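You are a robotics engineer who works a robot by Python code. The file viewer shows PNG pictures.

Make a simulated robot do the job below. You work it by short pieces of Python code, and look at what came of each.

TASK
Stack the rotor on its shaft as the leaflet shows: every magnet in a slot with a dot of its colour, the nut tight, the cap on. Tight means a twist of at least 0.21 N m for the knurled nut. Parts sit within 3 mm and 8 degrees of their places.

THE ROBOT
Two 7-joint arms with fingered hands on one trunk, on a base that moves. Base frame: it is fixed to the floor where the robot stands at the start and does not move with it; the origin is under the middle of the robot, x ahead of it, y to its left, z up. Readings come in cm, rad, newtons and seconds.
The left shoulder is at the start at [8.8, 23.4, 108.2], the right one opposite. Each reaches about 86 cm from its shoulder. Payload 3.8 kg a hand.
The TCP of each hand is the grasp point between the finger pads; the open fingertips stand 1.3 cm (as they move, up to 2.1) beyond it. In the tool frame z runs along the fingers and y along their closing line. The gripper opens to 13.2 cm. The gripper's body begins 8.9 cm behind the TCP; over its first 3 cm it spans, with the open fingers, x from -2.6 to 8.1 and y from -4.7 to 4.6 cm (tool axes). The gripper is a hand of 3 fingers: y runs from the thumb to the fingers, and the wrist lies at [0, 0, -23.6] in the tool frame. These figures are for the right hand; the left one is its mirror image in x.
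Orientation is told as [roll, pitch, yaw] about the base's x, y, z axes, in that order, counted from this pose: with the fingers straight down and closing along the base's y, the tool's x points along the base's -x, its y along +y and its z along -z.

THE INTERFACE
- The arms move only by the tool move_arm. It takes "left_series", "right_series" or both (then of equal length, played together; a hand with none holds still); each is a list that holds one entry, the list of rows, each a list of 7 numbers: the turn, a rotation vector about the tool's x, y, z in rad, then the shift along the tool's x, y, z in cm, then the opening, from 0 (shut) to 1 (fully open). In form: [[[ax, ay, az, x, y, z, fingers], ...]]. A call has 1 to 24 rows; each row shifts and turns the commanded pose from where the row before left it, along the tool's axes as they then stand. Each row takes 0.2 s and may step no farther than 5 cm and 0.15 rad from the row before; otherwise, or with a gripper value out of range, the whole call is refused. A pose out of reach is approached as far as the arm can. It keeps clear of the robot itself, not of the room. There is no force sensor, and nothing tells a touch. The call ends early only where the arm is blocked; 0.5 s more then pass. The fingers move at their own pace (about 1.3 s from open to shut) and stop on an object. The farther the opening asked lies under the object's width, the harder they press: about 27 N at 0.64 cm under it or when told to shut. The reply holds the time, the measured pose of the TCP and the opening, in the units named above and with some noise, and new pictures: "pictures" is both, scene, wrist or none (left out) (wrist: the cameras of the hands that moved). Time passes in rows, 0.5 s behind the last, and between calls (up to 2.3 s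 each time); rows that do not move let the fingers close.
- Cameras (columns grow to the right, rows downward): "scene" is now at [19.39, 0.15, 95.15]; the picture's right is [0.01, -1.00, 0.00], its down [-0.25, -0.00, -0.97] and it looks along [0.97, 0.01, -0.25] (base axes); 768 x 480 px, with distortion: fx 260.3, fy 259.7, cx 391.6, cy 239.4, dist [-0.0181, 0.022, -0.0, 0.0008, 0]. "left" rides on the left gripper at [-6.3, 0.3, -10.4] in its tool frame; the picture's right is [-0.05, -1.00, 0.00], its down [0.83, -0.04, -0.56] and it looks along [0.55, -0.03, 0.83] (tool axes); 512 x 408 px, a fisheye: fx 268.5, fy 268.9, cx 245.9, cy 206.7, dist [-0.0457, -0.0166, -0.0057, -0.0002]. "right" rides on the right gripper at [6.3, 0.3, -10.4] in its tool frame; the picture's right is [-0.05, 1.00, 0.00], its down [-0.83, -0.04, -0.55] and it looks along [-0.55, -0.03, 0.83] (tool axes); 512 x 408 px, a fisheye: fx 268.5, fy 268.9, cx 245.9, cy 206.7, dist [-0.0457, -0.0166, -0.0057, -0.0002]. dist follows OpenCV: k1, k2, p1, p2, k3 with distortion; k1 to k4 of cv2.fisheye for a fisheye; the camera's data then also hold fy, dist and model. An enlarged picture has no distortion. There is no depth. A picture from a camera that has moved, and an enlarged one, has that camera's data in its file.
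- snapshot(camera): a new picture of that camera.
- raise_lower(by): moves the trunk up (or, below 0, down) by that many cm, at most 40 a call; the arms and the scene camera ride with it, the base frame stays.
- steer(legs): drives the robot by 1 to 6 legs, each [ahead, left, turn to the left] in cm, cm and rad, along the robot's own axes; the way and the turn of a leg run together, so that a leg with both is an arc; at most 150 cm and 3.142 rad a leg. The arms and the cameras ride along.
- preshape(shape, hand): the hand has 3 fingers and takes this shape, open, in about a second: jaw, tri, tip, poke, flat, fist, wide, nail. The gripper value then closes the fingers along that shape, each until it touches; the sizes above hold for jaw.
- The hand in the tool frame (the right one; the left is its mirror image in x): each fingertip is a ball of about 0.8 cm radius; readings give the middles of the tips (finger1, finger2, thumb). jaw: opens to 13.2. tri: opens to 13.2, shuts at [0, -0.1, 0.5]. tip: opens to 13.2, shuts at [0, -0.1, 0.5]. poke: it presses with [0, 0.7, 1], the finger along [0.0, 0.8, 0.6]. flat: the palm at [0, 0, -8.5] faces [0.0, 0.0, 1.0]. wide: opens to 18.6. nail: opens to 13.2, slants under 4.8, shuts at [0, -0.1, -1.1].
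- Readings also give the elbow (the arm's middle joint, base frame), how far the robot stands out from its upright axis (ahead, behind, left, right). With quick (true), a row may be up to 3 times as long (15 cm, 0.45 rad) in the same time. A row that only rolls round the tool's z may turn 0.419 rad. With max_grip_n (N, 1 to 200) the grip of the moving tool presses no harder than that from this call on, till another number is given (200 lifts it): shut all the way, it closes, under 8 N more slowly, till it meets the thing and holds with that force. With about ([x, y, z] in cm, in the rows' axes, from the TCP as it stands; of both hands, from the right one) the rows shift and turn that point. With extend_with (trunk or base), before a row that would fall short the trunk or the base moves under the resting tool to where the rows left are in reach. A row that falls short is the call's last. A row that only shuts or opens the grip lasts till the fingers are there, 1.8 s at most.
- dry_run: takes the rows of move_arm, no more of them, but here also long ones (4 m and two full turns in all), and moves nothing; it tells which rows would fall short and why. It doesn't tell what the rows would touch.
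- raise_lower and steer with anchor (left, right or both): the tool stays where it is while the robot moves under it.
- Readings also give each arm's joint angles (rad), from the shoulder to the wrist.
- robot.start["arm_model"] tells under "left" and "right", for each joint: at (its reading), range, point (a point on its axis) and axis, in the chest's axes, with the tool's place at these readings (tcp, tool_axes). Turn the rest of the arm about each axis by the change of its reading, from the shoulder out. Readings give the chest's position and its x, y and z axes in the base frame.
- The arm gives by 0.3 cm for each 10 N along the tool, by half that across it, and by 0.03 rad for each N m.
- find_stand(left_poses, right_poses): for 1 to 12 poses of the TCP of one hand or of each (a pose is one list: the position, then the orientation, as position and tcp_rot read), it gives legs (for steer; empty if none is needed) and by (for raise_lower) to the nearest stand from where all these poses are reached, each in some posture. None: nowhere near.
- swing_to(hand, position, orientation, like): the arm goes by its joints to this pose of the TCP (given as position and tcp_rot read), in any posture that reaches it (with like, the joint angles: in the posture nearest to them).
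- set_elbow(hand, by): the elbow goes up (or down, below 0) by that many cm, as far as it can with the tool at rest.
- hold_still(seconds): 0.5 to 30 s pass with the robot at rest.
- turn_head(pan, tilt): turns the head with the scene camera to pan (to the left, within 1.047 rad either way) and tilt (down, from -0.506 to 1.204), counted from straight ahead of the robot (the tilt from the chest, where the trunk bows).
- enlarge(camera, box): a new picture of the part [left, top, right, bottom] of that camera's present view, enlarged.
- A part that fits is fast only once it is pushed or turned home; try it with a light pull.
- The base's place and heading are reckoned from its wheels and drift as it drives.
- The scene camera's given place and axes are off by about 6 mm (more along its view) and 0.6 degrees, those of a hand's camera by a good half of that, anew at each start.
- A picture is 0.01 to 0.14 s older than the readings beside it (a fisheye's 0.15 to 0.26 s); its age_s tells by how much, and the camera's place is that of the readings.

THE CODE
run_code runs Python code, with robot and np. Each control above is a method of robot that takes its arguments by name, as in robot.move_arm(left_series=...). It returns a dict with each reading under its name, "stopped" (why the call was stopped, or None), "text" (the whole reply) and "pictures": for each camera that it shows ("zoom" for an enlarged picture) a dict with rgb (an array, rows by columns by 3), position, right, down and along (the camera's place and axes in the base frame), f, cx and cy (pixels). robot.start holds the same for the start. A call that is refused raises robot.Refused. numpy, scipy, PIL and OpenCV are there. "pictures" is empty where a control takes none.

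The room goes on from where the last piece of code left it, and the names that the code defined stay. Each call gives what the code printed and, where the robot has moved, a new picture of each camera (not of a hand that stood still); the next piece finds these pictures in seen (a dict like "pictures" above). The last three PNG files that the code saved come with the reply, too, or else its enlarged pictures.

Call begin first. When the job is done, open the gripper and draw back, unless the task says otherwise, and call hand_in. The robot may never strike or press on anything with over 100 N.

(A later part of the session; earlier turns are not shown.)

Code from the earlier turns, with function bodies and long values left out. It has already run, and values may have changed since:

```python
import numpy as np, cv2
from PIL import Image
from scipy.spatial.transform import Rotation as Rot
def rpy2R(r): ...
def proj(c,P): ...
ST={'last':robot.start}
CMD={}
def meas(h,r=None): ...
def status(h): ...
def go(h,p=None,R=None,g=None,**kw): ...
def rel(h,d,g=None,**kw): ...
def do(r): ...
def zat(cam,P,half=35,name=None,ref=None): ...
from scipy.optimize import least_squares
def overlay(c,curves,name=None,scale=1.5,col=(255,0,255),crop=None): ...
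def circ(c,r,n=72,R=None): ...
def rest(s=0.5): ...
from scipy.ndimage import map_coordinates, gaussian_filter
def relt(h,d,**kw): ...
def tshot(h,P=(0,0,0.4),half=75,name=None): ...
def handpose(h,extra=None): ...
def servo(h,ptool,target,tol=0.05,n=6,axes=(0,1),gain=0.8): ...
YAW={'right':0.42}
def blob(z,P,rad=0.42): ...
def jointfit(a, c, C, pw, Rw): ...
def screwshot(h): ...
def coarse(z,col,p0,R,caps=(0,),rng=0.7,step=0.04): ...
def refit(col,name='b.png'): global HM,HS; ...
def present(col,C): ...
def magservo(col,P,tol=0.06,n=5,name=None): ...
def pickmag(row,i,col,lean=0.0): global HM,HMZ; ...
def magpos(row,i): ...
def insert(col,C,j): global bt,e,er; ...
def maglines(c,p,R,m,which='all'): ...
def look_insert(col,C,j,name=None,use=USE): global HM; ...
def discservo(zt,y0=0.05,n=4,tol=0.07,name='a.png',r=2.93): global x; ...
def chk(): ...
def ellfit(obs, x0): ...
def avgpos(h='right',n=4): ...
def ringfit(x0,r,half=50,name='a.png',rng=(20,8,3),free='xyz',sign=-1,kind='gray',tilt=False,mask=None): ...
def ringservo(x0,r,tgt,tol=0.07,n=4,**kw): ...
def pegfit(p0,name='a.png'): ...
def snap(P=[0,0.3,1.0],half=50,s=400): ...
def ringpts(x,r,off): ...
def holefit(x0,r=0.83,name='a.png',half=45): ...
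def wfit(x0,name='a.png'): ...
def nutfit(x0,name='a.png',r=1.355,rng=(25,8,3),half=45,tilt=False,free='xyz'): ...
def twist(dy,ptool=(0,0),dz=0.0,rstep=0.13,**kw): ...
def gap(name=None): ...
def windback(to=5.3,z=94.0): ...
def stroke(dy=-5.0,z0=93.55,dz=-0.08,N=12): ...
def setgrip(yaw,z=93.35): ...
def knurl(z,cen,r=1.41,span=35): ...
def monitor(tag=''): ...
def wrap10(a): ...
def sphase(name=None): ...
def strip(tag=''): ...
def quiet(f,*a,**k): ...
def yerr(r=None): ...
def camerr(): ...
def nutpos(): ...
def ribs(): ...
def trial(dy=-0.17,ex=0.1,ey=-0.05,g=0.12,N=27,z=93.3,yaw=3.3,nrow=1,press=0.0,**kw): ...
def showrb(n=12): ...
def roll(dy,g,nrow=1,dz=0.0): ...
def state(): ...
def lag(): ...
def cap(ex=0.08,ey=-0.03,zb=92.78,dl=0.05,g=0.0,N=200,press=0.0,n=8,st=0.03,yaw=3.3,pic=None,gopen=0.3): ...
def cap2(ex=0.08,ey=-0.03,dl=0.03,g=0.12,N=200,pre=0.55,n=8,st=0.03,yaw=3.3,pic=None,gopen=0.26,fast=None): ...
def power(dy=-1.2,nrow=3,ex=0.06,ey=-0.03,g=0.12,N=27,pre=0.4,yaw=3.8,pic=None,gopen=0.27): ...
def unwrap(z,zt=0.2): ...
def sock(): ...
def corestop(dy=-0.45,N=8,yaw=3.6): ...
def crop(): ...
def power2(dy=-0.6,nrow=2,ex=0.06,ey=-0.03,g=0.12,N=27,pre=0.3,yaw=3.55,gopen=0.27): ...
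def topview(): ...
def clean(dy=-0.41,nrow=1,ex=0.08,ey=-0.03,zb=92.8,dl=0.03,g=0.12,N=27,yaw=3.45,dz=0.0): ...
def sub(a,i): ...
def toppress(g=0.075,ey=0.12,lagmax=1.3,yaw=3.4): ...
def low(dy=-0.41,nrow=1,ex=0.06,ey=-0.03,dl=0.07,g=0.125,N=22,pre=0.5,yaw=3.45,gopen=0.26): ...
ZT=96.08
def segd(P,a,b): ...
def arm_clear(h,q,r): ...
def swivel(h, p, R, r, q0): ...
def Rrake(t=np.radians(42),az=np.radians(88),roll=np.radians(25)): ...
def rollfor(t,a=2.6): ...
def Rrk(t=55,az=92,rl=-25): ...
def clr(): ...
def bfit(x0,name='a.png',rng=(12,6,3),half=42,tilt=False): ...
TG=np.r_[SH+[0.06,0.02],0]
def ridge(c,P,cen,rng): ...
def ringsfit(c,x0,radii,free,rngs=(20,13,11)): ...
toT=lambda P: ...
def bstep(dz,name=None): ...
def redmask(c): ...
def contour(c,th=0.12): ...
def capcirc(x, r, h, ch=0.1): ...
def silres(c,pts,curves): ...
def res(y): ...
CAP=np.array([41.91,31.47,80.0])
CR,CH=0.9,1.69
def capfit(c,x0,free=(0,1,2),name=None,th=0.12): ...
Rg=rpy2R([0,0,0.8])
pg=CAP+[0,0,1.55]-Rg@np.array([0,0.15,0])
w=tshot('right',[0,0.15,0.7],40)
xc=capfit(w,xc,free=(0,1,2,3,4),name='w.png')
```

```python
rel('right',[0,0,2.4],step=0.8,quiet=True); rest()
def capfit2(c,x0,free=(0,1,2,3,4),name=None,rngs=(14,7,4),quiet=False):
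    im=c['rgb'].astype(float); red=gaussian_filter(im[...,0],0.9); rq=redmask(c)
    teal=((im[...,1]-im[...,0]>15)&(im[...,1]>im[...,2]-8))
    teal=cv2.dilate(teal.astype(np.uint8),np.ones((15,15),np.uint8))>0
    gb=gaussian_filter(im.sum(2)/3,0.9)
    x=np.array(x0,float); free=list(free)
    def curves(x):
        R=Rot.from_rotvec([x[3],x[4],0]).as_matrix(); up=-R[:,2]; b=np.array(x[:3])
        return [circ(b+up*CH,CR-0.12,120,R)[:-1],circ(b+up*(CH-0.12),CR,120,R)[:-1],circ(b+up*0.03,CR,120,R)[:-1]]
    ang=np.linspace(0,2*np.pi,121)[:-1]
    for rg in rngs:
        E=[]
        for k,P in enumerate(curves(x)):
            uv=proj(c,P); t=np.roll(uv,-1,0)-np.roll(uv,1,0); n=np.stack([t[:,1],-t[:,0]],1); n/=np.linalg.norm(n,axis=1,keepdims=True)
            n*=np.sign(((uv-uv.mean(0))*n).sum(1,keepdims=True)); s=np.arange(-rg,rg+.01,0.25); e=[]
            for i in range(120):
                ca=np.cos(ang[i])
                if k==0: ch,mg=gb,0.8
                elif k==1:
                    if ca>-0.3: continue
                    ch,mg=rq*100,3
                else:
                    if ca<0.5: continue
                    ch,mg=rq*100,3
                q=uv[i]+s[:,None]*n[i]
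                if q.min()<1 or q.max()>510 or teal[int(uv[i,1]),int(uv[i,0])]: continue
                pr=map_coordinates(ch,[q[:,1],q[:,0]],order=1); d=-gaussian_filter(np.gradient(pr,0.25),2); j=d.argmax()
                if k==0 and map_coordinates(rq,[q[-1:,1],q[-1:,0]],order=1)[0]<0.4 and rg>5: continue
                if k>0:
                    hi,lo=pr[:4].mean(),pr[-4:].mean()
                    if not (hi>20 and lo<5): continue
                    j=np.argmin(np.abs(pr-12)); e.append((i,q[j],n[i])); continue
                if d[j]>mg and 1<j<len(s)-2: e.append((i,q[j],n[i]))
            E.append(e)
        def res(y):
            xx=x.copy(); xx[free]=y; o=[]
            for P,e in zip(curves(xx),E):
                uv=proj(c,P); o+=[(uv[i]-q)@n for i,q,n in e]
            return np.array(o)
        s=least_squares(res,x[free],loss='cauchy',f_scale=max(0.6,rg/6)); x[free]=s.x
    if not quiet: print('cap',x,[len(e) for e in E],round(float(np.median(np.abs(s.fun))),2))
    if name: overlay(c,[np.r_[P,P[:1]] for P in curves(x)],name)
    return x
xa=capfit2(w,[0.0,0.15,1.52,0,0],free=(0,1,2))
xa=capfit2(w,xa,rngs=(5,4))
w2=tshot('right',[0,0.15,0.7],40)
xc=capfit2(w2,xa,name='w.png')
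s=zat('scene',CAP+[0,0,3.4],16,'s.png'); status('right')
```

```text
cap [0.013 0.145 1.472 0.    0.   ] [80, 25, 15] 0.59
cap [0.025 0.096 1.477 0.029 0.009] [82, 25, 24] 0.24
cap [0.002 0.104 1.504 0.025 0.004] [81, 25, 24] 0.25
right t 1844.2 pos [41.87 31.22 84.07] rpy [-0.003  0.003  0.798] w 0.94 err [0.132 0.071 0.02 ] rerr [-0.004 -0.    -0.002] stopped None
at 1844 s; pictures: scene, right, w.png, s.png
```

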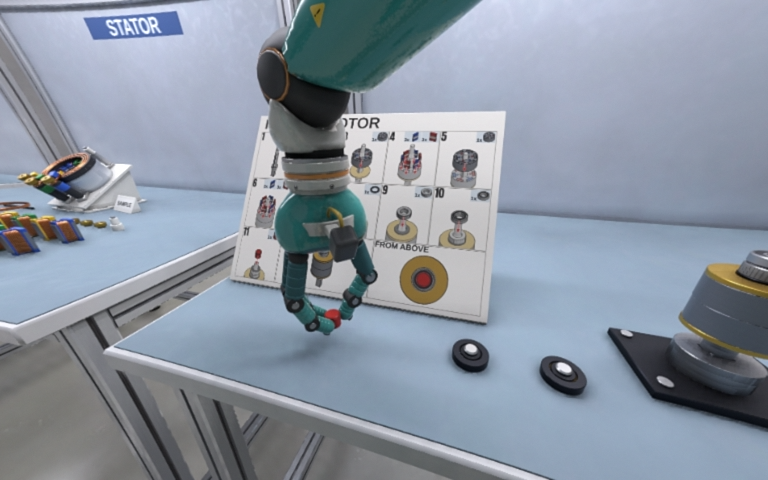

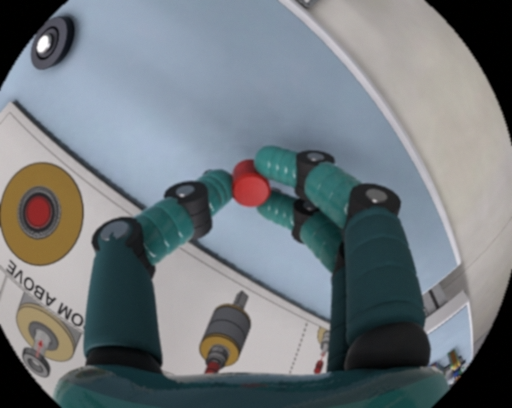

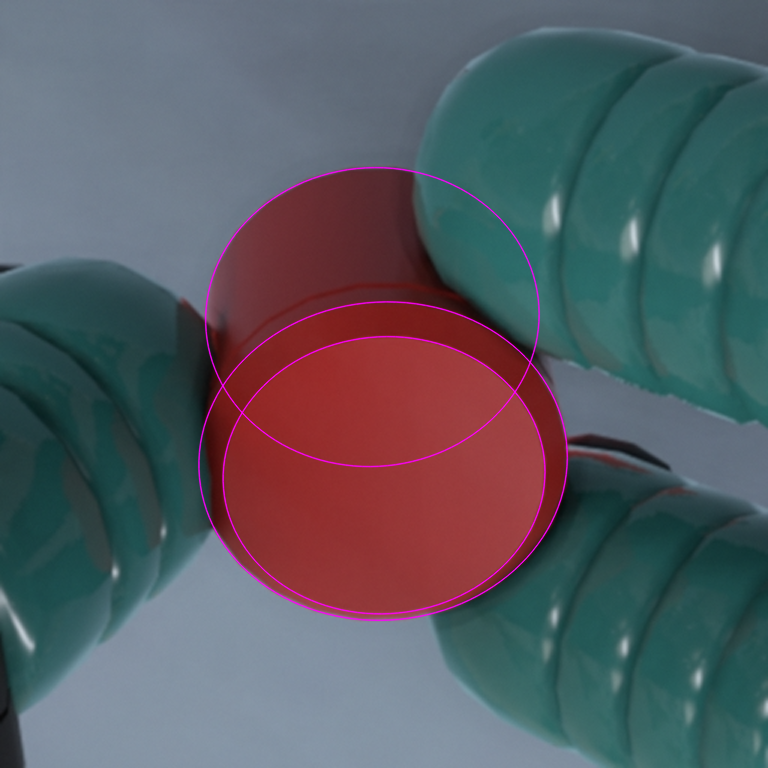

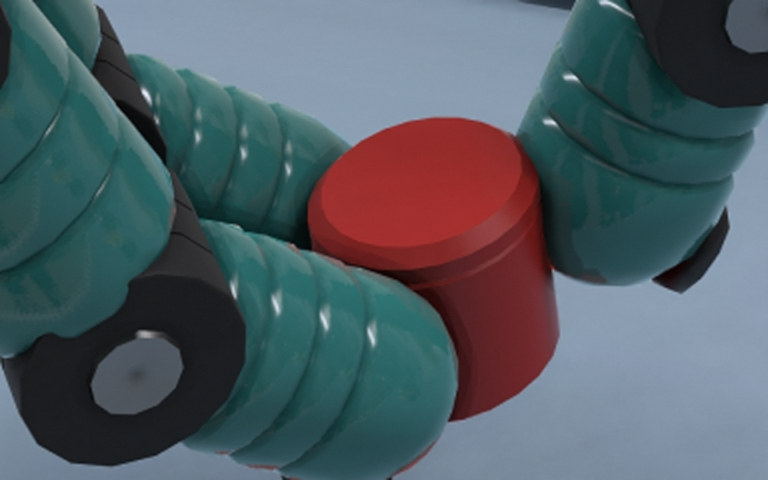

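```python
XCAP=xc.copy()
go('right',[41.75,31.2,101],step=3,quiet=True); clr()
go('right',[41.85,18,102],rpy2R([0,0,0.9]),step=3,quiet=True); clr()
go('right',[42,5,102],rpy2R([0,0,1.0]),step=3,quiet=True); clr(); YAW['right']=1.0
Rc=Rot.from_rotvec([XCAP[3],XCAP[4],0]).as_matrix()
Rk=rpy2R([0,0,1.0])@Rc.T
pt=np.array([TG[0],TG[1],ZT+3.0])-Rk@XCAP[:3]-[0.2,0.05,0]
go('right',pt+[0,0,1.5],Rk,step=3,quiet=True); clr()
do(robot.turn_head(pan=-0.6,tilt=0.4))
go('right',pt-[0,0,1.5],step=1,quiet=True); rest()
w=tshot('right',[0,0.15,0.7],40); xc=capfit2(w,XCAP,name='w.png')
p,R,a2=handpose('right'); print('cap bottom',p+R@xc[:3],'axis',R@Rot.from_rotvec([xc[3],xc[4],0]).as_matrix()[:,2],'TG',TG)
s=zat('scene',[48.35,-7.41,96.8],16,'s.png'); status('right')
```

```text
TCP [ 41.78  31.3  100.97] card 28.5 20.6 rotor 38.7 elbow [31.62, 3.69, 129.74] q7 2.075
TCP [ 42.02  17.94 102.02] card 28.9 20.9 rotor 36.6 elbow [32.72, -8.94, 133.62] q7 1.997
TCP [ 41.99   4.89 101.91] card 30.0 22.3 rotor 32.1 elbow [29.79, -21.1, 133.33] q7 1.801
TCP [ 48.54  -7.59 102.03] card 32.1 25.7 rotor 29.6 elbow [27.08, -27.72, 130.87] q7 1.398
cap [0.017 0.103 1.471 0.028 0.012] [95, 25, 16] 0.26
handpose [48.544 -7.456 99.097] [ 0.019 -0.001  0.996] rms 0.04247359524231475 reading [48.46 -7.55 99.18]
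cap bottom [48.426 -7.398 97.628] axis [ 0.002 -0.015 -1.   ] TG [48.387 -7.404  0.   ]
right t 1853.1 pos [48.46 -7.55 99.18] rpy [ 0.02  -0.002  0.997] w 0.94 err [ 0.156 -0.017  0.099] rerr [-0.004 -0.003 -0.003] stopped None
at 1853 s; pictures: scene, right, w.png, s.png
```

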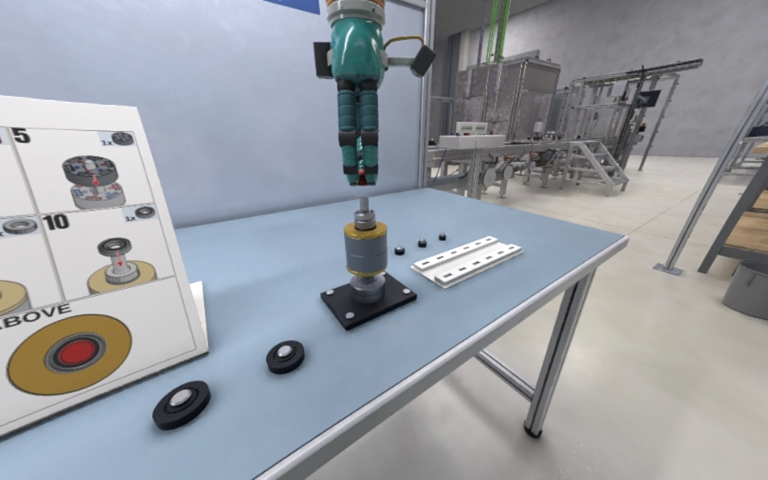

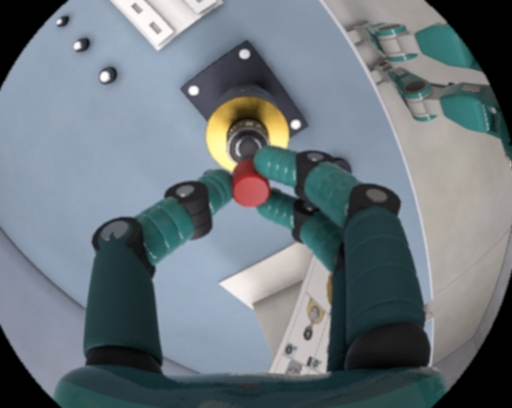

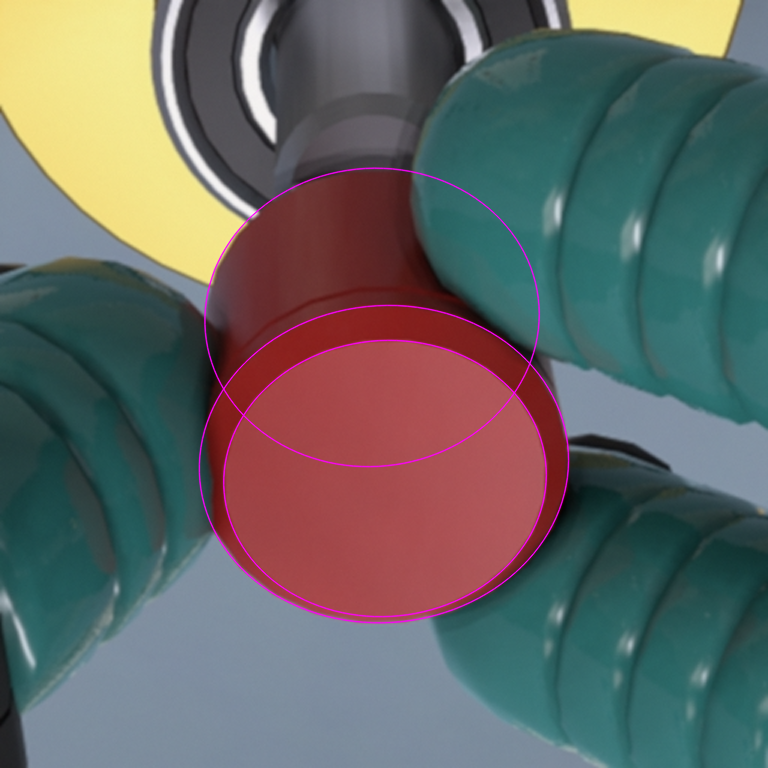

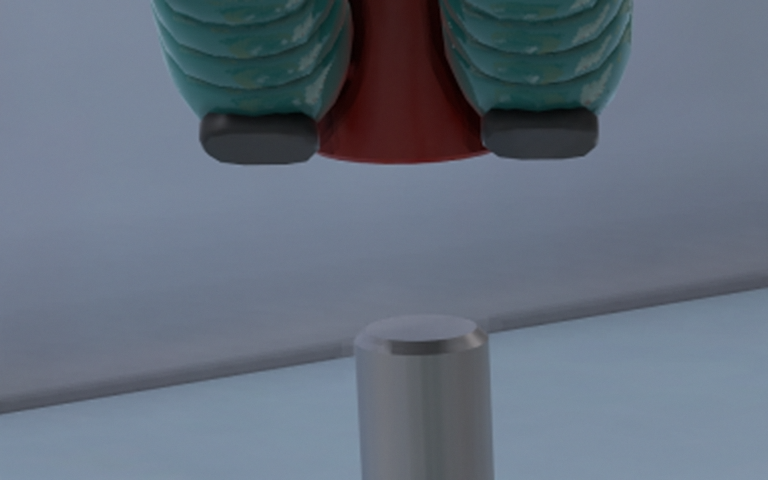

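```python
XCAP=np.array([0.01,0.103,1.49,0.026,0.007])
rel('right',[-0.04,-0.03,-1.2],step=0.6,quiet=True); rest()
def capcheck():
    global w,p,R,xc,s
    w=tshot('right',[0,0.15,1.4],50); xc=capfit2(w,XCAP,rngs=(8,5,3))
    p,R,a2=handpose('right'); print('cap bottom',p+R@XCAP[:3],p+R@xc[:3],'TG',TG)
    toT=lambda P:(np.array(P)-p)@R
    st=np.array([TG[0],TG[1],ZT])
    overlay(w,[toT(circ(st-[0,0,0.1],0.59)),toT(circ(st-[0,0,2.04],0.738)),toT(circ(st-[0,0,2.04],1.286))]+capcirc(xc,CR,-CH,0.12)[1::2],'w.png',scale=1.7)
    s=zat('scene',[48.35,-7.41,96.2],14,'s.png'); status('right')
capcheck()
```

```text
cap [0.025 0.101 1.458 0.03  0.013] [92, 25, 23] 0.24
handpose [48.498 -7.456 97.881] [ 0.019 -0.002  0.996] rms 0.08381680000442591 reading [48.32 -7.38 97.81]
cap bottom [48.383 -7.39  96.393] [48.377 -7.405 96.425] TG [48.387 -7.404  0.   ]
right t 1854.6 pos [48.32 -7.38 97.81] rpy [ 0.019 -0.003  0.998] w 0.94 err [ 0.056  0.183 -0.071] rerr [-0.004 -0.004 -0.002] stopped None
at 1855 s; pictures: scene, right, w.png, s.png
```

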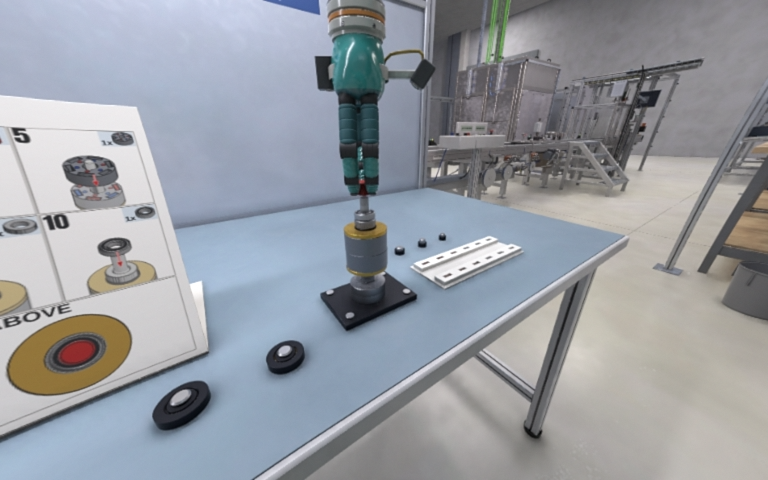

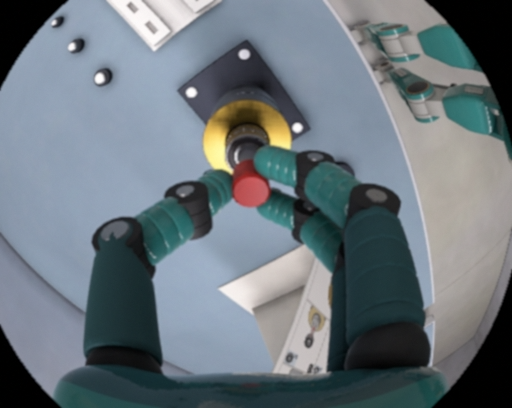

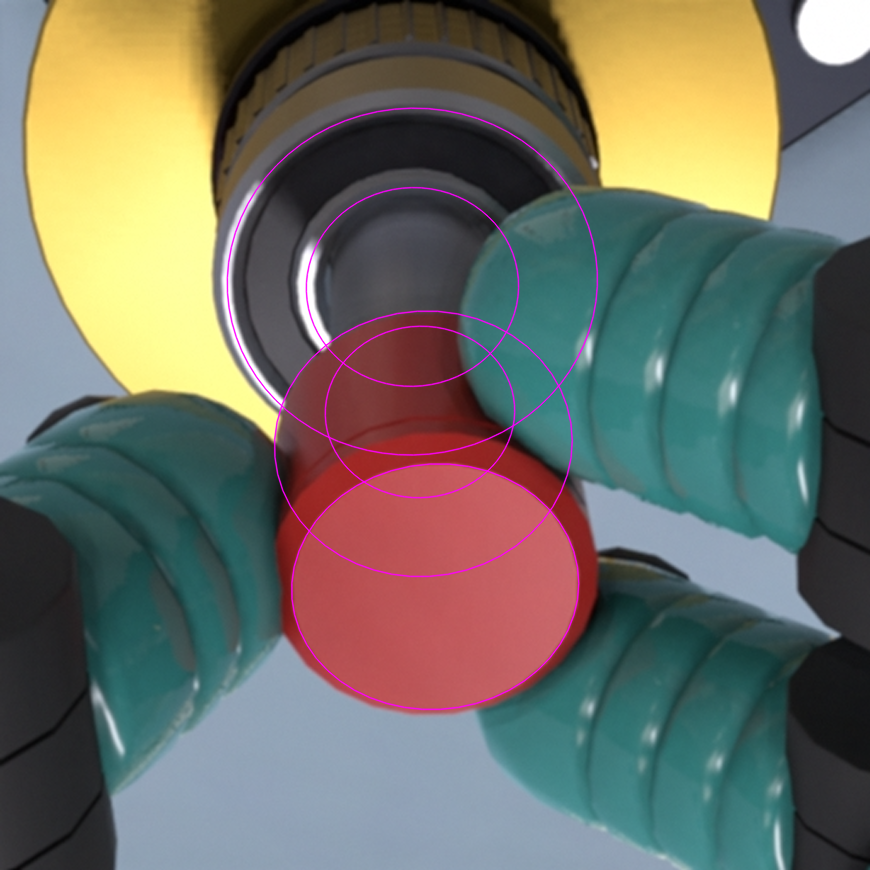

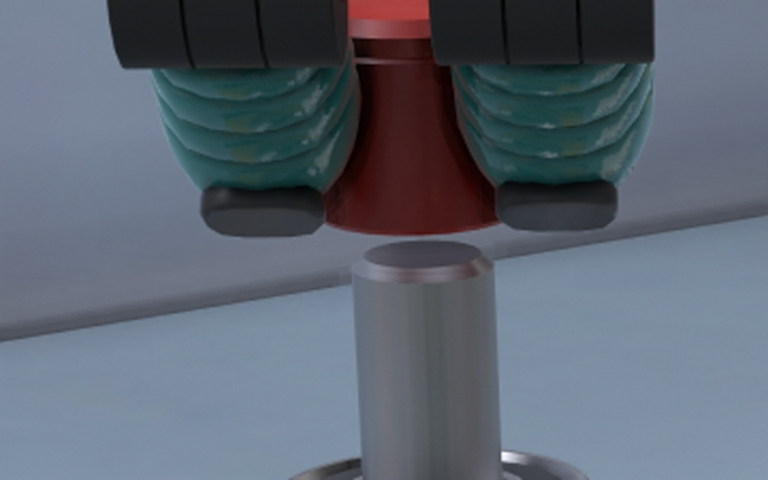

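```python
TG=TG+CMD['right']['R']@np.array([0.085,-0.03,0]); TG[2]=0
p,R=servo('right',XCAP[:3],[TG[0],TG[1],0],tol=0.03,n=6,gain=0.8)
capcheck()
```

```text
handpose [48.498 -7.456 97.88 ] [ 0.019 -0.002  0.996] rms 0.08485406174904965 reading [48.32 -7.38 97.81]
   err [-0.016 -0.101 -0.   ]
handpose [48.403 -7.526 97.877] [ 0.018 -0.002  0.996] rms 0.025148302401015447 reading [48.26 -7.46 97.81]
   err [ 0.075 -0.031 -0.   ]
handpose [48.471 -7.579 97.946] [ 0.019 -0.002  0.996] rms 0.04191045664900759 reading [48.42 -7.65 97.94]
   err [ 0.009  0.022 -0.   ]
cap [0.023 0.101 1.461 0.03  0.013] [94, 25, 23] 0.24
handpose [48.471 -7.58  97.946] [ 0.019 -0.002  0.996] rms 0.03979836471134875 reading [48.42 -7.65 97.94]
cap bottom [48.357 -7.514 96.458] [48.352 -7.526 96.487] TG [48.367 -7.491  0.   ]
right t 1856.8 pos [48.42 -7.65 97.94] rpy [ 0.02  -0.001  0.996] w 0.94 err [0.108 0.019 0.059] rerr [-0.005 -0.002 -0.004] stopped None
at 1857 s; pictures: scene, w.png, s.png
```

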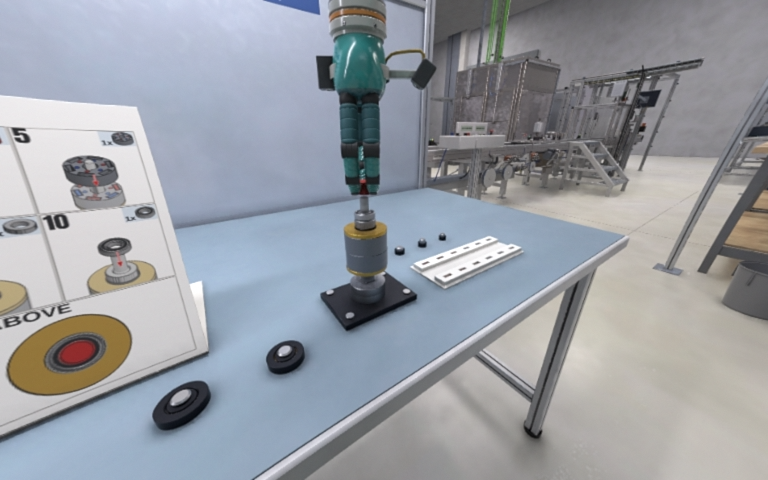

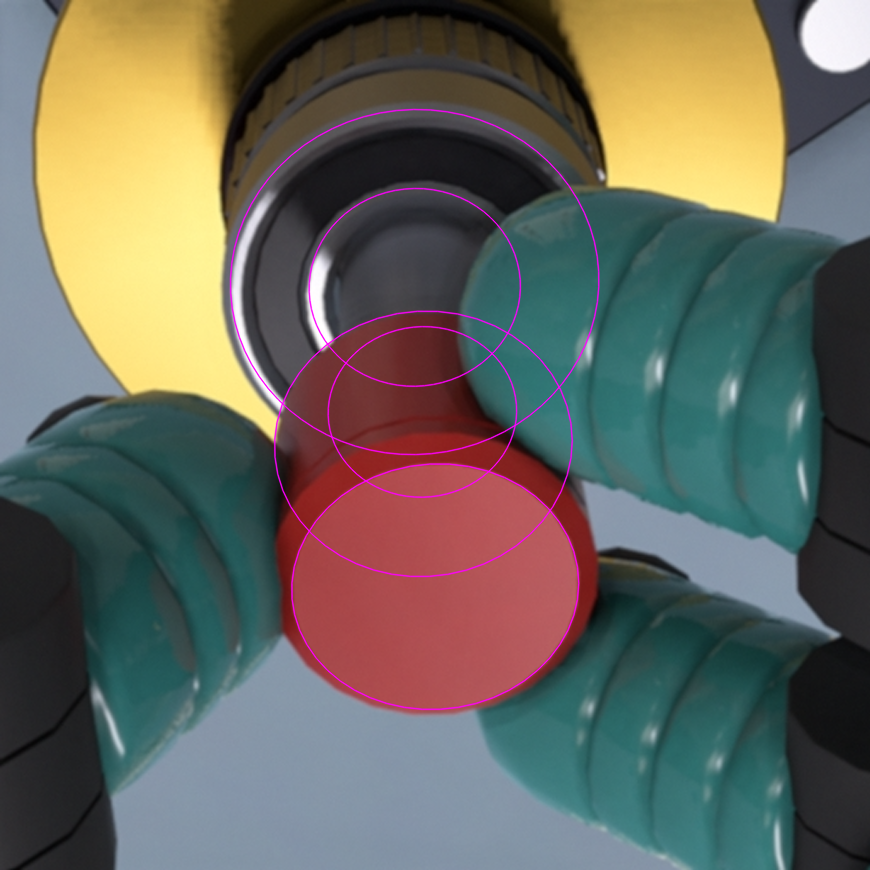

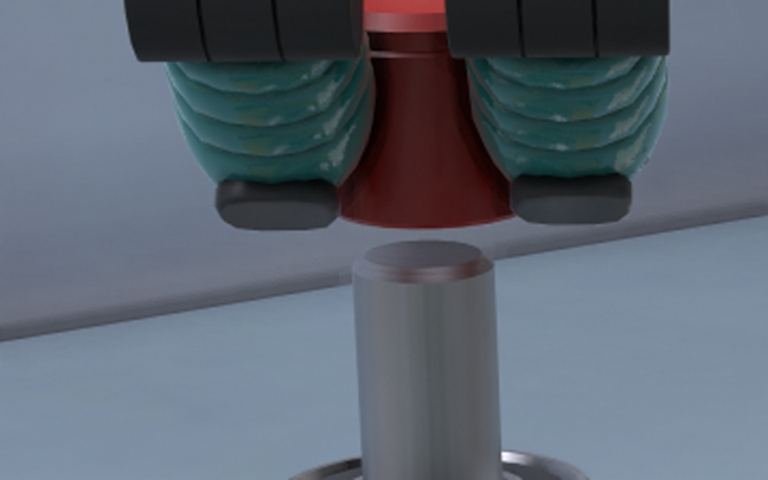

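```python
def cstep(dz,dxy=(0,0)):
    global xc
    rel('right',[dxy[0],dxy[1],dz],quiet=True,tol=2.5); rest()
    w=tshot('right',[0,0.15,0.7],40,'w.png'); xc=capfit2(w,xc,rngs=(14,7,4))
    p,R,a2=handpose('right'); b=p+R@xc[:3]; print('   cap bottom',b,'lag',meas('right')[0][2]-CMD['right']['p'][2]); return b
for i in range(5):
    b=cstep(-0.2)
    if xc[2]<1.36 or abs(xc[3]-0.028)>0.07 or abs(xc[4]-0.01)>0.07: break
s=zat('scene',[48.35,-7.41,95.6],16,'s.png'); status('right')
```

```text
cap [0.013 0.101 1.476 0.03  0.012] [95, 25, 24] 0.25
handpose [48.473 -7.582 97.703] [ 0.019 -0.001  0.996] rms 0.05662493737374719 reading [48.29 -7.58 97.74]
   cap bottom [48.358 -7.521 96.229] lag 0.059231793221286466
cap [0.014 0.101 1.475 0.03  0.012] [98, 25, 24] 0.24
handpose [48.496 -7.561 97.556] [ 0.018 -0.002  0.996] rms 0.04485601891013516 reading [48.43 -7.5  97.52]
   cap bottom [48.384 -7.5   96.083] lag 0.039231793221290445
cap [ 0.004  0.135  1.45   0.053 -0.005] [83, 20, 18] 0.24
handpose [48.503 -7.578 97.34 ] [ 0.019 -0.003  0.996] rms 0.04679149196063217 reading [48.39 -7.64 97.35]
   cap bottom [48.367 -7.489 95.892] lag 0.06923179322129158
cap [-0.003  0.131  1.472  0.049 -0.01 ] [83, 19, 18] 0.23
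handpose [48.487 -7.553 97.12 ] [ 0.019 -0.001  0.996] rms 0.06329059697725985 reading [48.27 -7.51 97.02]
   cap bottom [48.357 -7.462 95.65 ] lag -0.06076820677870387
cap [ 0.003  0.131  1.471  0.049 -0.006] [83, 19, 18] 0.23
handpose [48.462 -7.536 96.979] [ 0.017 -0.002  0.996] rms 0.038204304164145234 reading [48.39 -7.64 96.93]
   cap bottom [48.331 -7.451 95.511] lag 0.04923179322130977
right t 1862.3 pos [48.39 -7.64 96.93] rpy [ 0.019 -0.002  0.995] w 0.62 err [0.078 0.029 0.049] rerr [-0.005 -0.004 -0.005] stopped None
at 1862 s; pictures: scene, right, w.png, s.png
```

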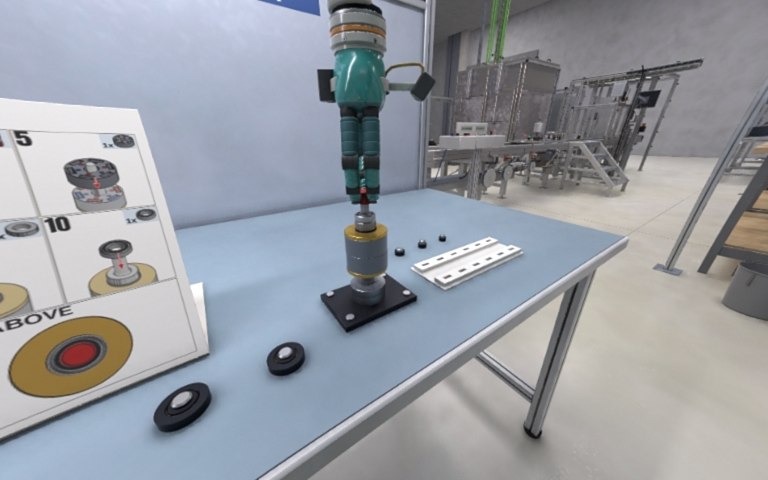

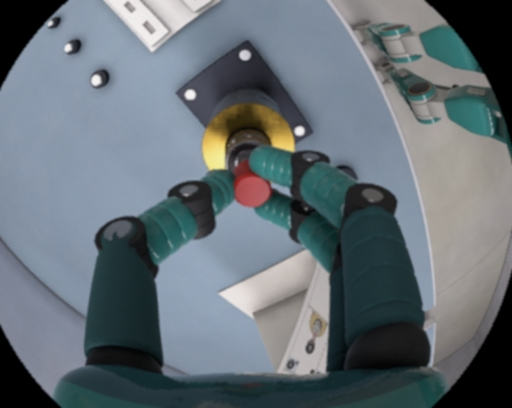

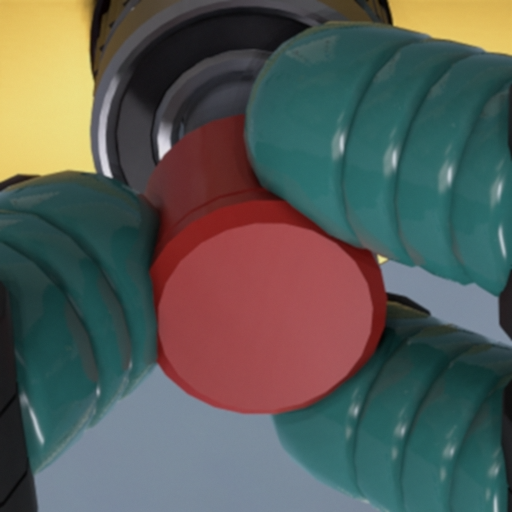

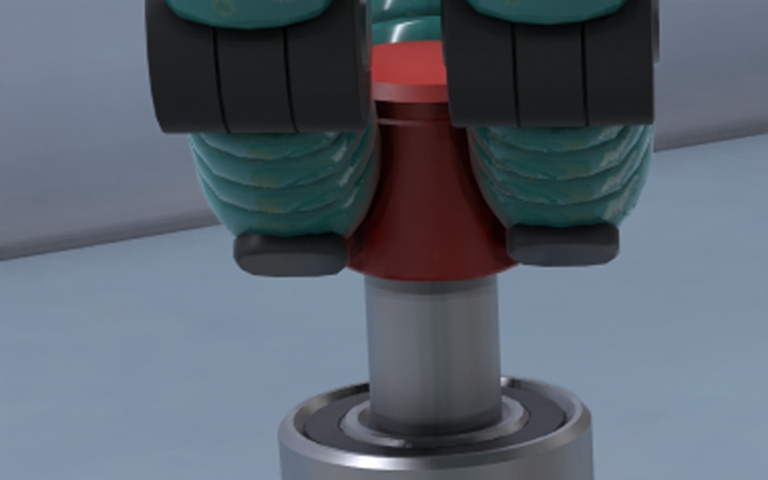

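```python
for i in range(6):
    b=cstep(-0.2)
    lag=meas('right')[0][2]-CMD['right']['p'][2]
    if xc[2]<1.33 or abs(xc[3]-0.04)>0.08 or abs(xc[4]-0.0)>0.08 or lag>0.45: break
s=zat('scene',[48.35,-7.41,95.2],16,'s.png'); status('right')
```

```text
cap [ 0.006  0.128  1.475  0.052 -0.003] [83, 19, 18] 0.24
handpose [48.496 -7.524 96.798] [ 0.019 -0.     0.997] rms 0.10611728049230633 reading [48.43 -7.59 96.78]
   cap bottom [48.362 -7.444 95.326] lag 0.09923179322130693
cap [ 0.008  0.124  1.478  0.055 -0.001] [82, 19, 15] 0.24
handpose [48.527 -7.512 96.545] [0.02  0.001 0.997] rms 0.07028092691396419 reading [48.4  -7.54 96.52]
   cap bottom [48.393 -7.437 95.07 ] lag 0.039231793221304656
cap [ 0.002  0.125  1.467  0.054 -0.003] [82, 19, 14] 0.27
handpose [48.467 -7.575 96.334] [ 0.019 -0.001  0.996] rms 0.06486555146318018 reading [48.37 -7.65 96.33]
   cap bottom [48.338 -7.493 94.869] lag 0.04923179322130977
cap [ 0.002  0.128  1.469  0.051 -0.002] [85, 20, 15] 0.25
handpose [48.488 -7.577 96.069] [ 0.02  -0.001  0.996] rms 0.10744680309689905 reading [48.37 -7.63 96.07]
   cap bottom [48.356 -7.492 94.603] lag -0.010768206778692502
cap [0.009 0.149 1.422 0.03  0.005] [84, 19, 15] 0.25
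handpose [48.49  -7.563 96.018] [ 0.02  -0.002  0.996] rms 0.08010395580617219 reading [48.21 -7.54 96.12]
   cap bottom [48.338 -7.472 94.599] lag 0.2392317932213217
cap [0.043 0.202 1.258 0.025 0.007] [87, 19, 13] 0.25
handpose [48.501 -7.542 95.883] [ 0.019 -0.004  0.996] rms 0.07639602178562288 reading [48.35 -7.63 95.8 ]
   cap bottom [48.291 -7.452 94.629] lag 0.11923179322131716
right t 1868.5 pos [48.35 -7.63 95.8 ] rpy [ 0.02  -0.004  0.997] w 0.62 err [0.038 0.039 0.119] rerr [-0.003 -0.004 -0.003] stopped None
at 1869 s; pictures: scene, right, w.png, s.png
```

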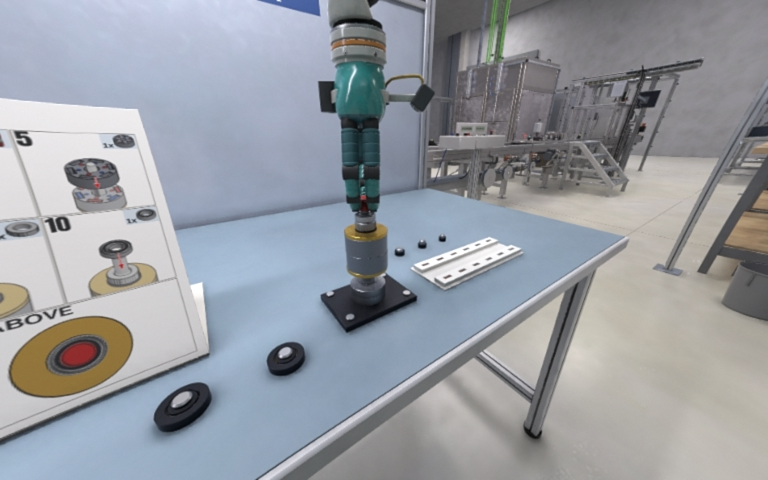

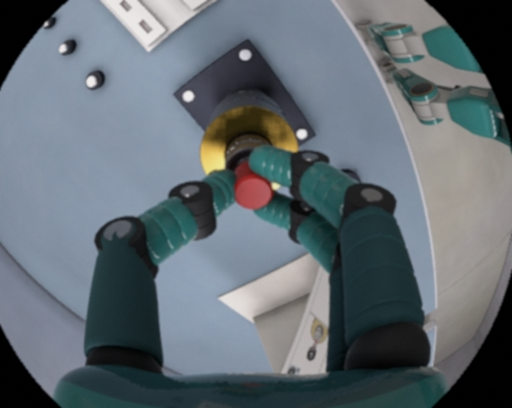

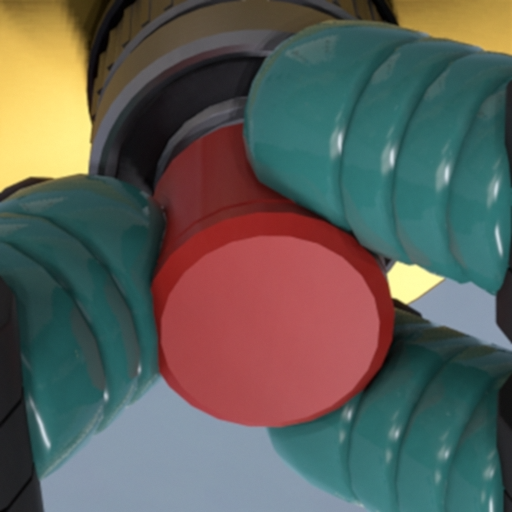

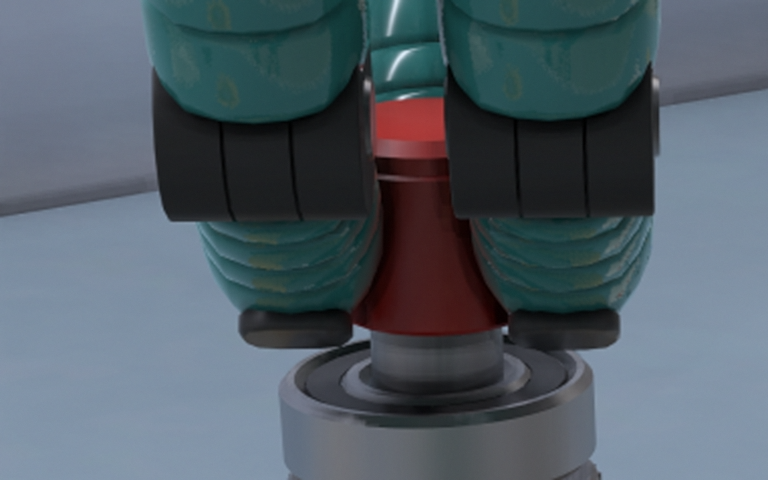

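```python
rel('right',[0,0,0.1],quiet=True,tol=2.5)
go('right',g=0.28); rest()
rel('right',[0,0,2],step=0.8,quiet=True); go('right',CMD['right']['p']+[0,0,2],rpy2R([0,0,1.0]),quiet=True); rest()
S0=zat('scene',[48.35,-7.41,94.4],18,'s.png')
w=tshot('right',[0,0.1,4.2],36); xq=capfit(w,[0,0.1,5.2,0,0],name='w.png')
p,R,a2=handpose('right'); print('cap bottom',p+R@xq[:3])
```

```text
right t 1870.1 pos [48.42 -7.68 95.84] rpy [ 0.02  -0.002  0.997] w 3.78 err [ 0.108 -0.011  0.059] rerr [-0.004 -0.003 -0.003] stopped None
cap bottom [ 4.083  0.198 -2.928  0.     0.   ] 444 5.69
handpose [48.478 -7.495 99.869] [ 0.001 -0.001  0.996] rms 0.06428262047693224 reading [48.38 -7.49 99.77]
cap bottom [ 46.094 -10.818 102.794]
at 1873 s; pictures: scene, right, s.png, w.png
```

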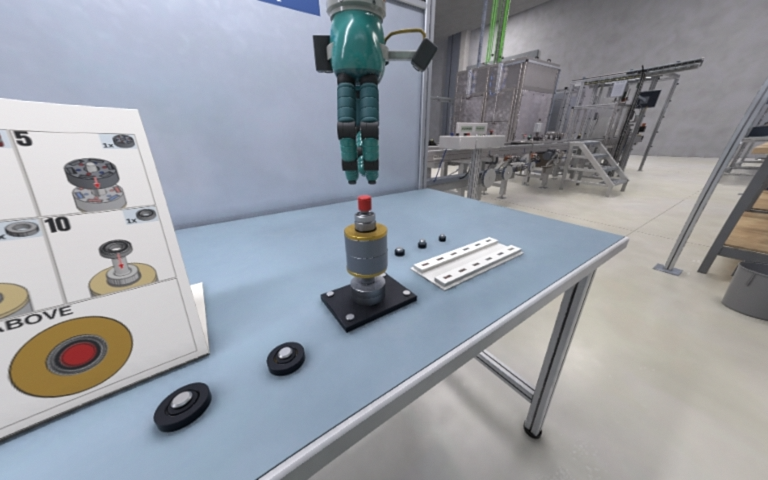

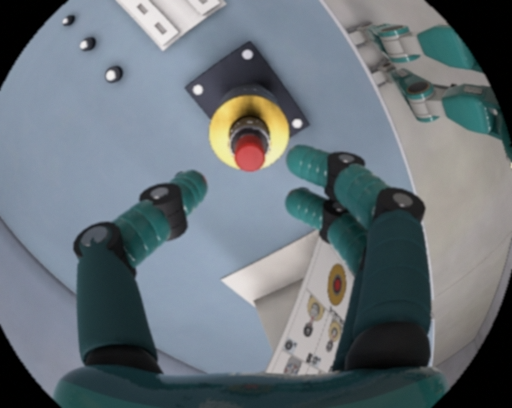

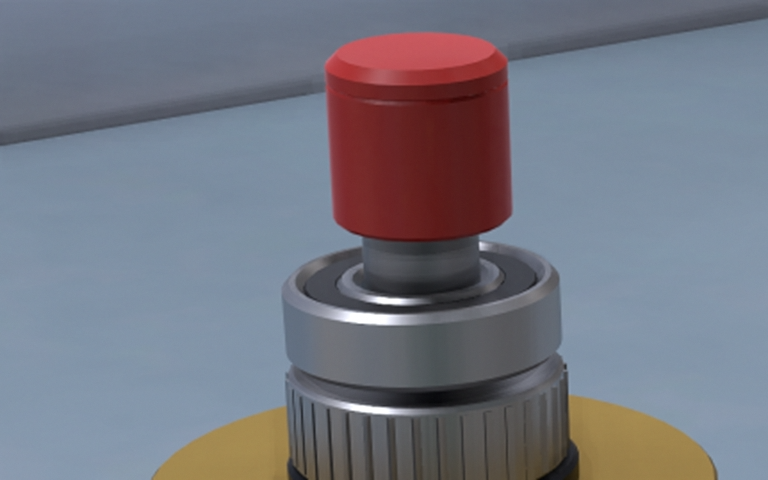

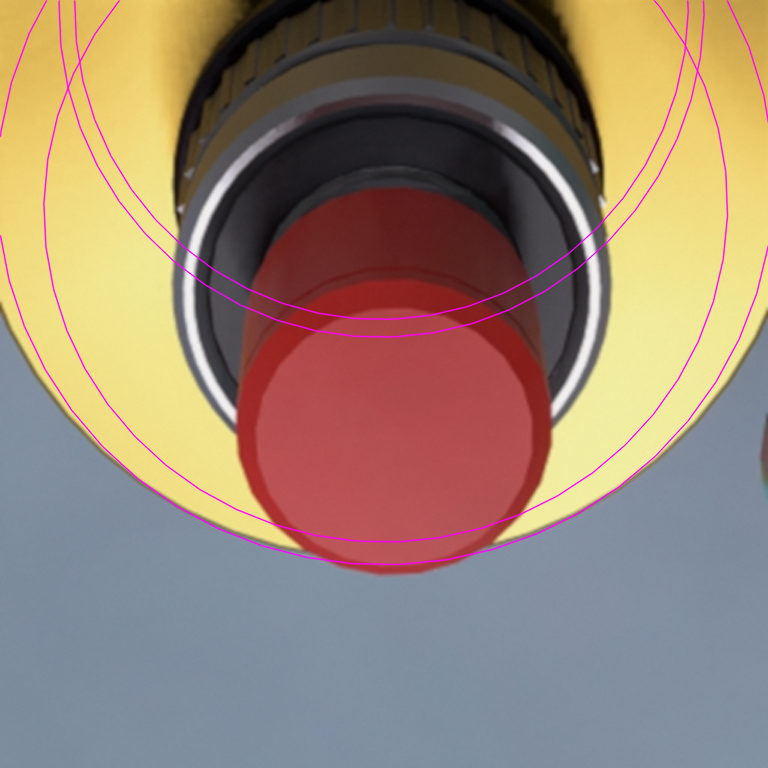

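```python
go('right',g=1.0); rest()
p,R=servo('right',[0,0,0],[TG[0],TG[1],0],tol=0.08,n=3)
go('right',CMD['right']['p']*[1,1,0]+[0,0,93],step=1.5,quiet=True); clr()
go('right',CMD['right']['p']*[1,1,0]+[0,0,89.6],step=0.8,quiet=True); rest(); clr(); status('right')
s=zat('scene',[48.35,-7.41,94.4],50,'s.png')
```

```text
right t 1874.1 pos [48.39 -7.49 99.74] rpy [ 0.003 -0.001  0.997] w 13.11 err [ 0.078  0.179 -0.041] rerr [ 0.002  0.002 -0.003] stopped None
handpose [48.484 -7.489 99.871] [ 0.001 -0.001  0.996] rms 0.04821520666418994 reading [48.39 -7.49 99.74]
   err [-0.117 -0.002 -0.   ]
handpose [48.419 -7.577 99.859] [ 0.001 -0.001  0.997] rms 0.08439675373388887 reading [48.38 -7.64 99.81]
   err [-0.053  0.085 -0.   ]
handpose [48.351 -7.48  99.867] [0.001 0.001 0.996] rms 0.0712737669163532 reading [48.12 -7.54 99.81]
   err [ 0.016 -0.012 -0.   ]
TCP [48.08 -7.37 93.12] card 27.8 23.5 rotor 20.7 elbow [28.88, -27.11, 127.77] q7 1.475
TCP [48.16 -7.4  89.64] card 26.7 22.7 rotor 17.2 elbow [29.67, -27.27, 125.8] q7 1.489
right t 1879.8 pos [48.16 -7.4  89.64] rpy [ 0.002 -0.002  0.997] w 13.11 err [-0.016  0.202  0.04 ] rerr [ 0.003  0.001 -0.003] stopped None
at 1880 s; pictures: scene, right, s.png
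```

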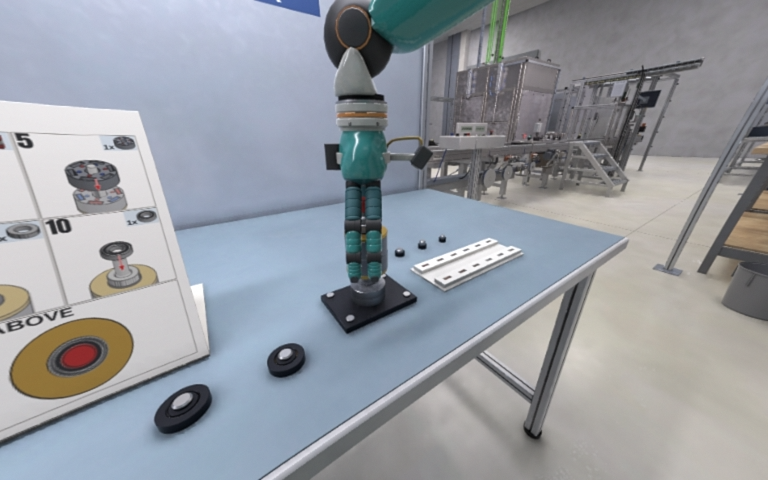

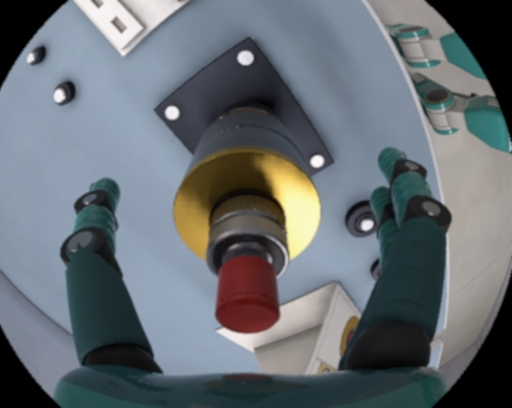

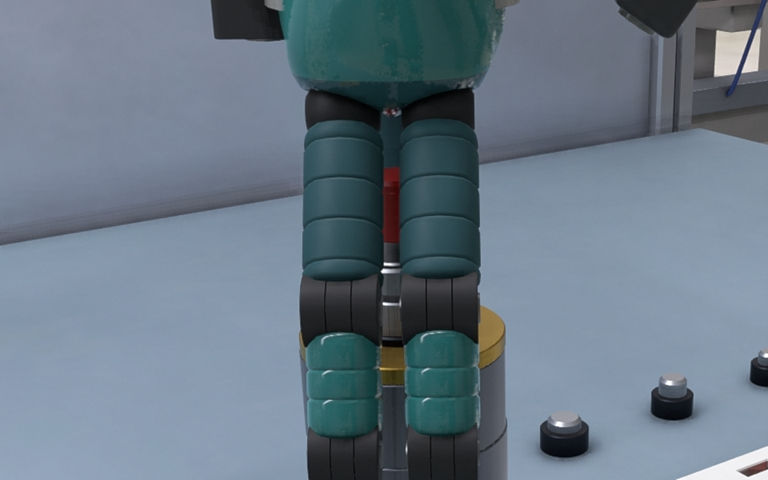

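```python
rel('right',[0,0,-1.0],step=0.5,quiet=True)
for i in range(10):
    rel('right',[0,0,-0.22],quiet=True,tol=2.5)
    pm=meas('right')[0]; lag=pm[2]-CMD['right']['p'][2]; print(round(CMD['right']['p'][2],2),pm,round(lag,2))
    if lag>0.78 or CMD['right']['p'][2]<86.5: break
rest(0.8); status('right')
```

```text
88.38 [48.13 -7.57 88.46] 0.08
88.16 [48.11 -7.49 88.2 ] 0.04
87.94 [48.13 -7.55 88.06] 0.12
87.72 [48.09 -7.61 87.72] 0.0
87.5 [48.24 -7.44 87.5 ] 0.0
87.28 [48.25 -7.52 87.24] -0.04
87.06 [48.16 -7.54 87.27] 0.21
86.84 [48.21 -7.59 87.16] 0.32
86.62 [48.25 -7.54 87.11] 0.49
86.4 [48.28 -7.32 87.03] 0.63
right t 1886.0 pos [48.29 -7.32 87.03] rpy [ 0.001 -0.006  0.998] w 13.11 err [0.114 0.282 0.63 ] rerr [ 0.006 -0.002 -0.002] stopped None
at 1886 s; pictures: scene, right
```

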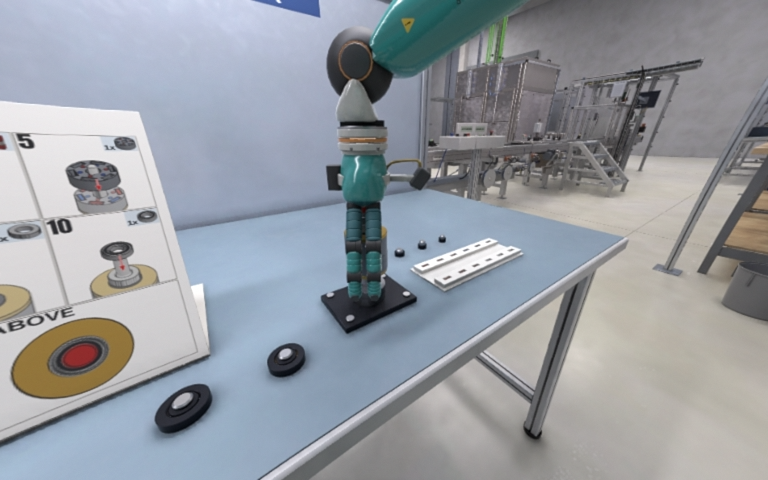

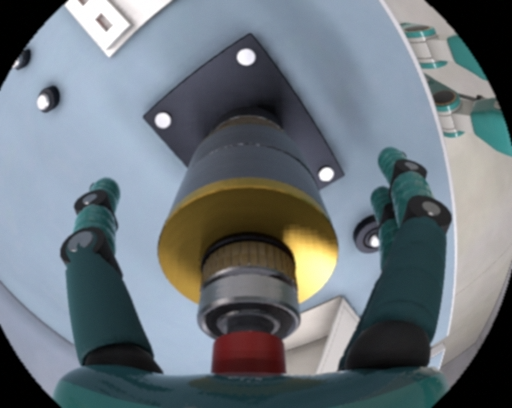

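```python
for i in range(2):
    rel('right',[0,0,-0.2],quiet=True,tol=2.5)
    pm=meas('right')[0]; lag=pm[2]-CMD['right']['p'][2]; print(round(CMD['right']['p'][2],2),pm,round(lag,2))
rest(0.8)
rel('right',[0,0,2.5],step=0.5,quiet=True,tol=2.5); status('right')
go('right',CMD['right']['p']*[1,1,0]+[0,0,99.8],step=2,quiet=True); rest()
S1=zat('scene',[48.35,-7.41,94.4],18,'s.png')
Image.fromarray(np.concatenate([S0['rgb'][:,230:620],S1['rgb'][:,230:620]],1)).save('s.png')
w=tshot('right',[0,0.1,4.2],36); xq=capfit2(w,[0,0.1,5.2,0,0],free=(0,1,2),name='w.png',rngs=(25,14,7,4))
p,R,a2=handpose('right'); print('cap bottom',p+R@xq[:3])
```

```text
86.2 [48.35 -7.38 87.  ] 0.8
86.0 [48.39 -7.34 86.98] 0.98
right t 1889.8 pos [48.3  -7.56 88.49] rpy [-0.003  0.     0.998] w 13.11 err [ 0.124  0.042 -0.01 ] rerr [-0.002 -0.003 -0.002] stopped None
cap [-0.22  -0.004  5.195  0.     0.   ] [120, 31, 38] 0.47
handpose [48.226 -7.618 99.847] [-0.002  0.001  0.998] rms 0.10151395807726496 reading [47.97 -7.59 99.94]
cap bottom [48.355 -7.446 94.651]
at 1892 s; pictures: scene, right, s.png, w.png
```

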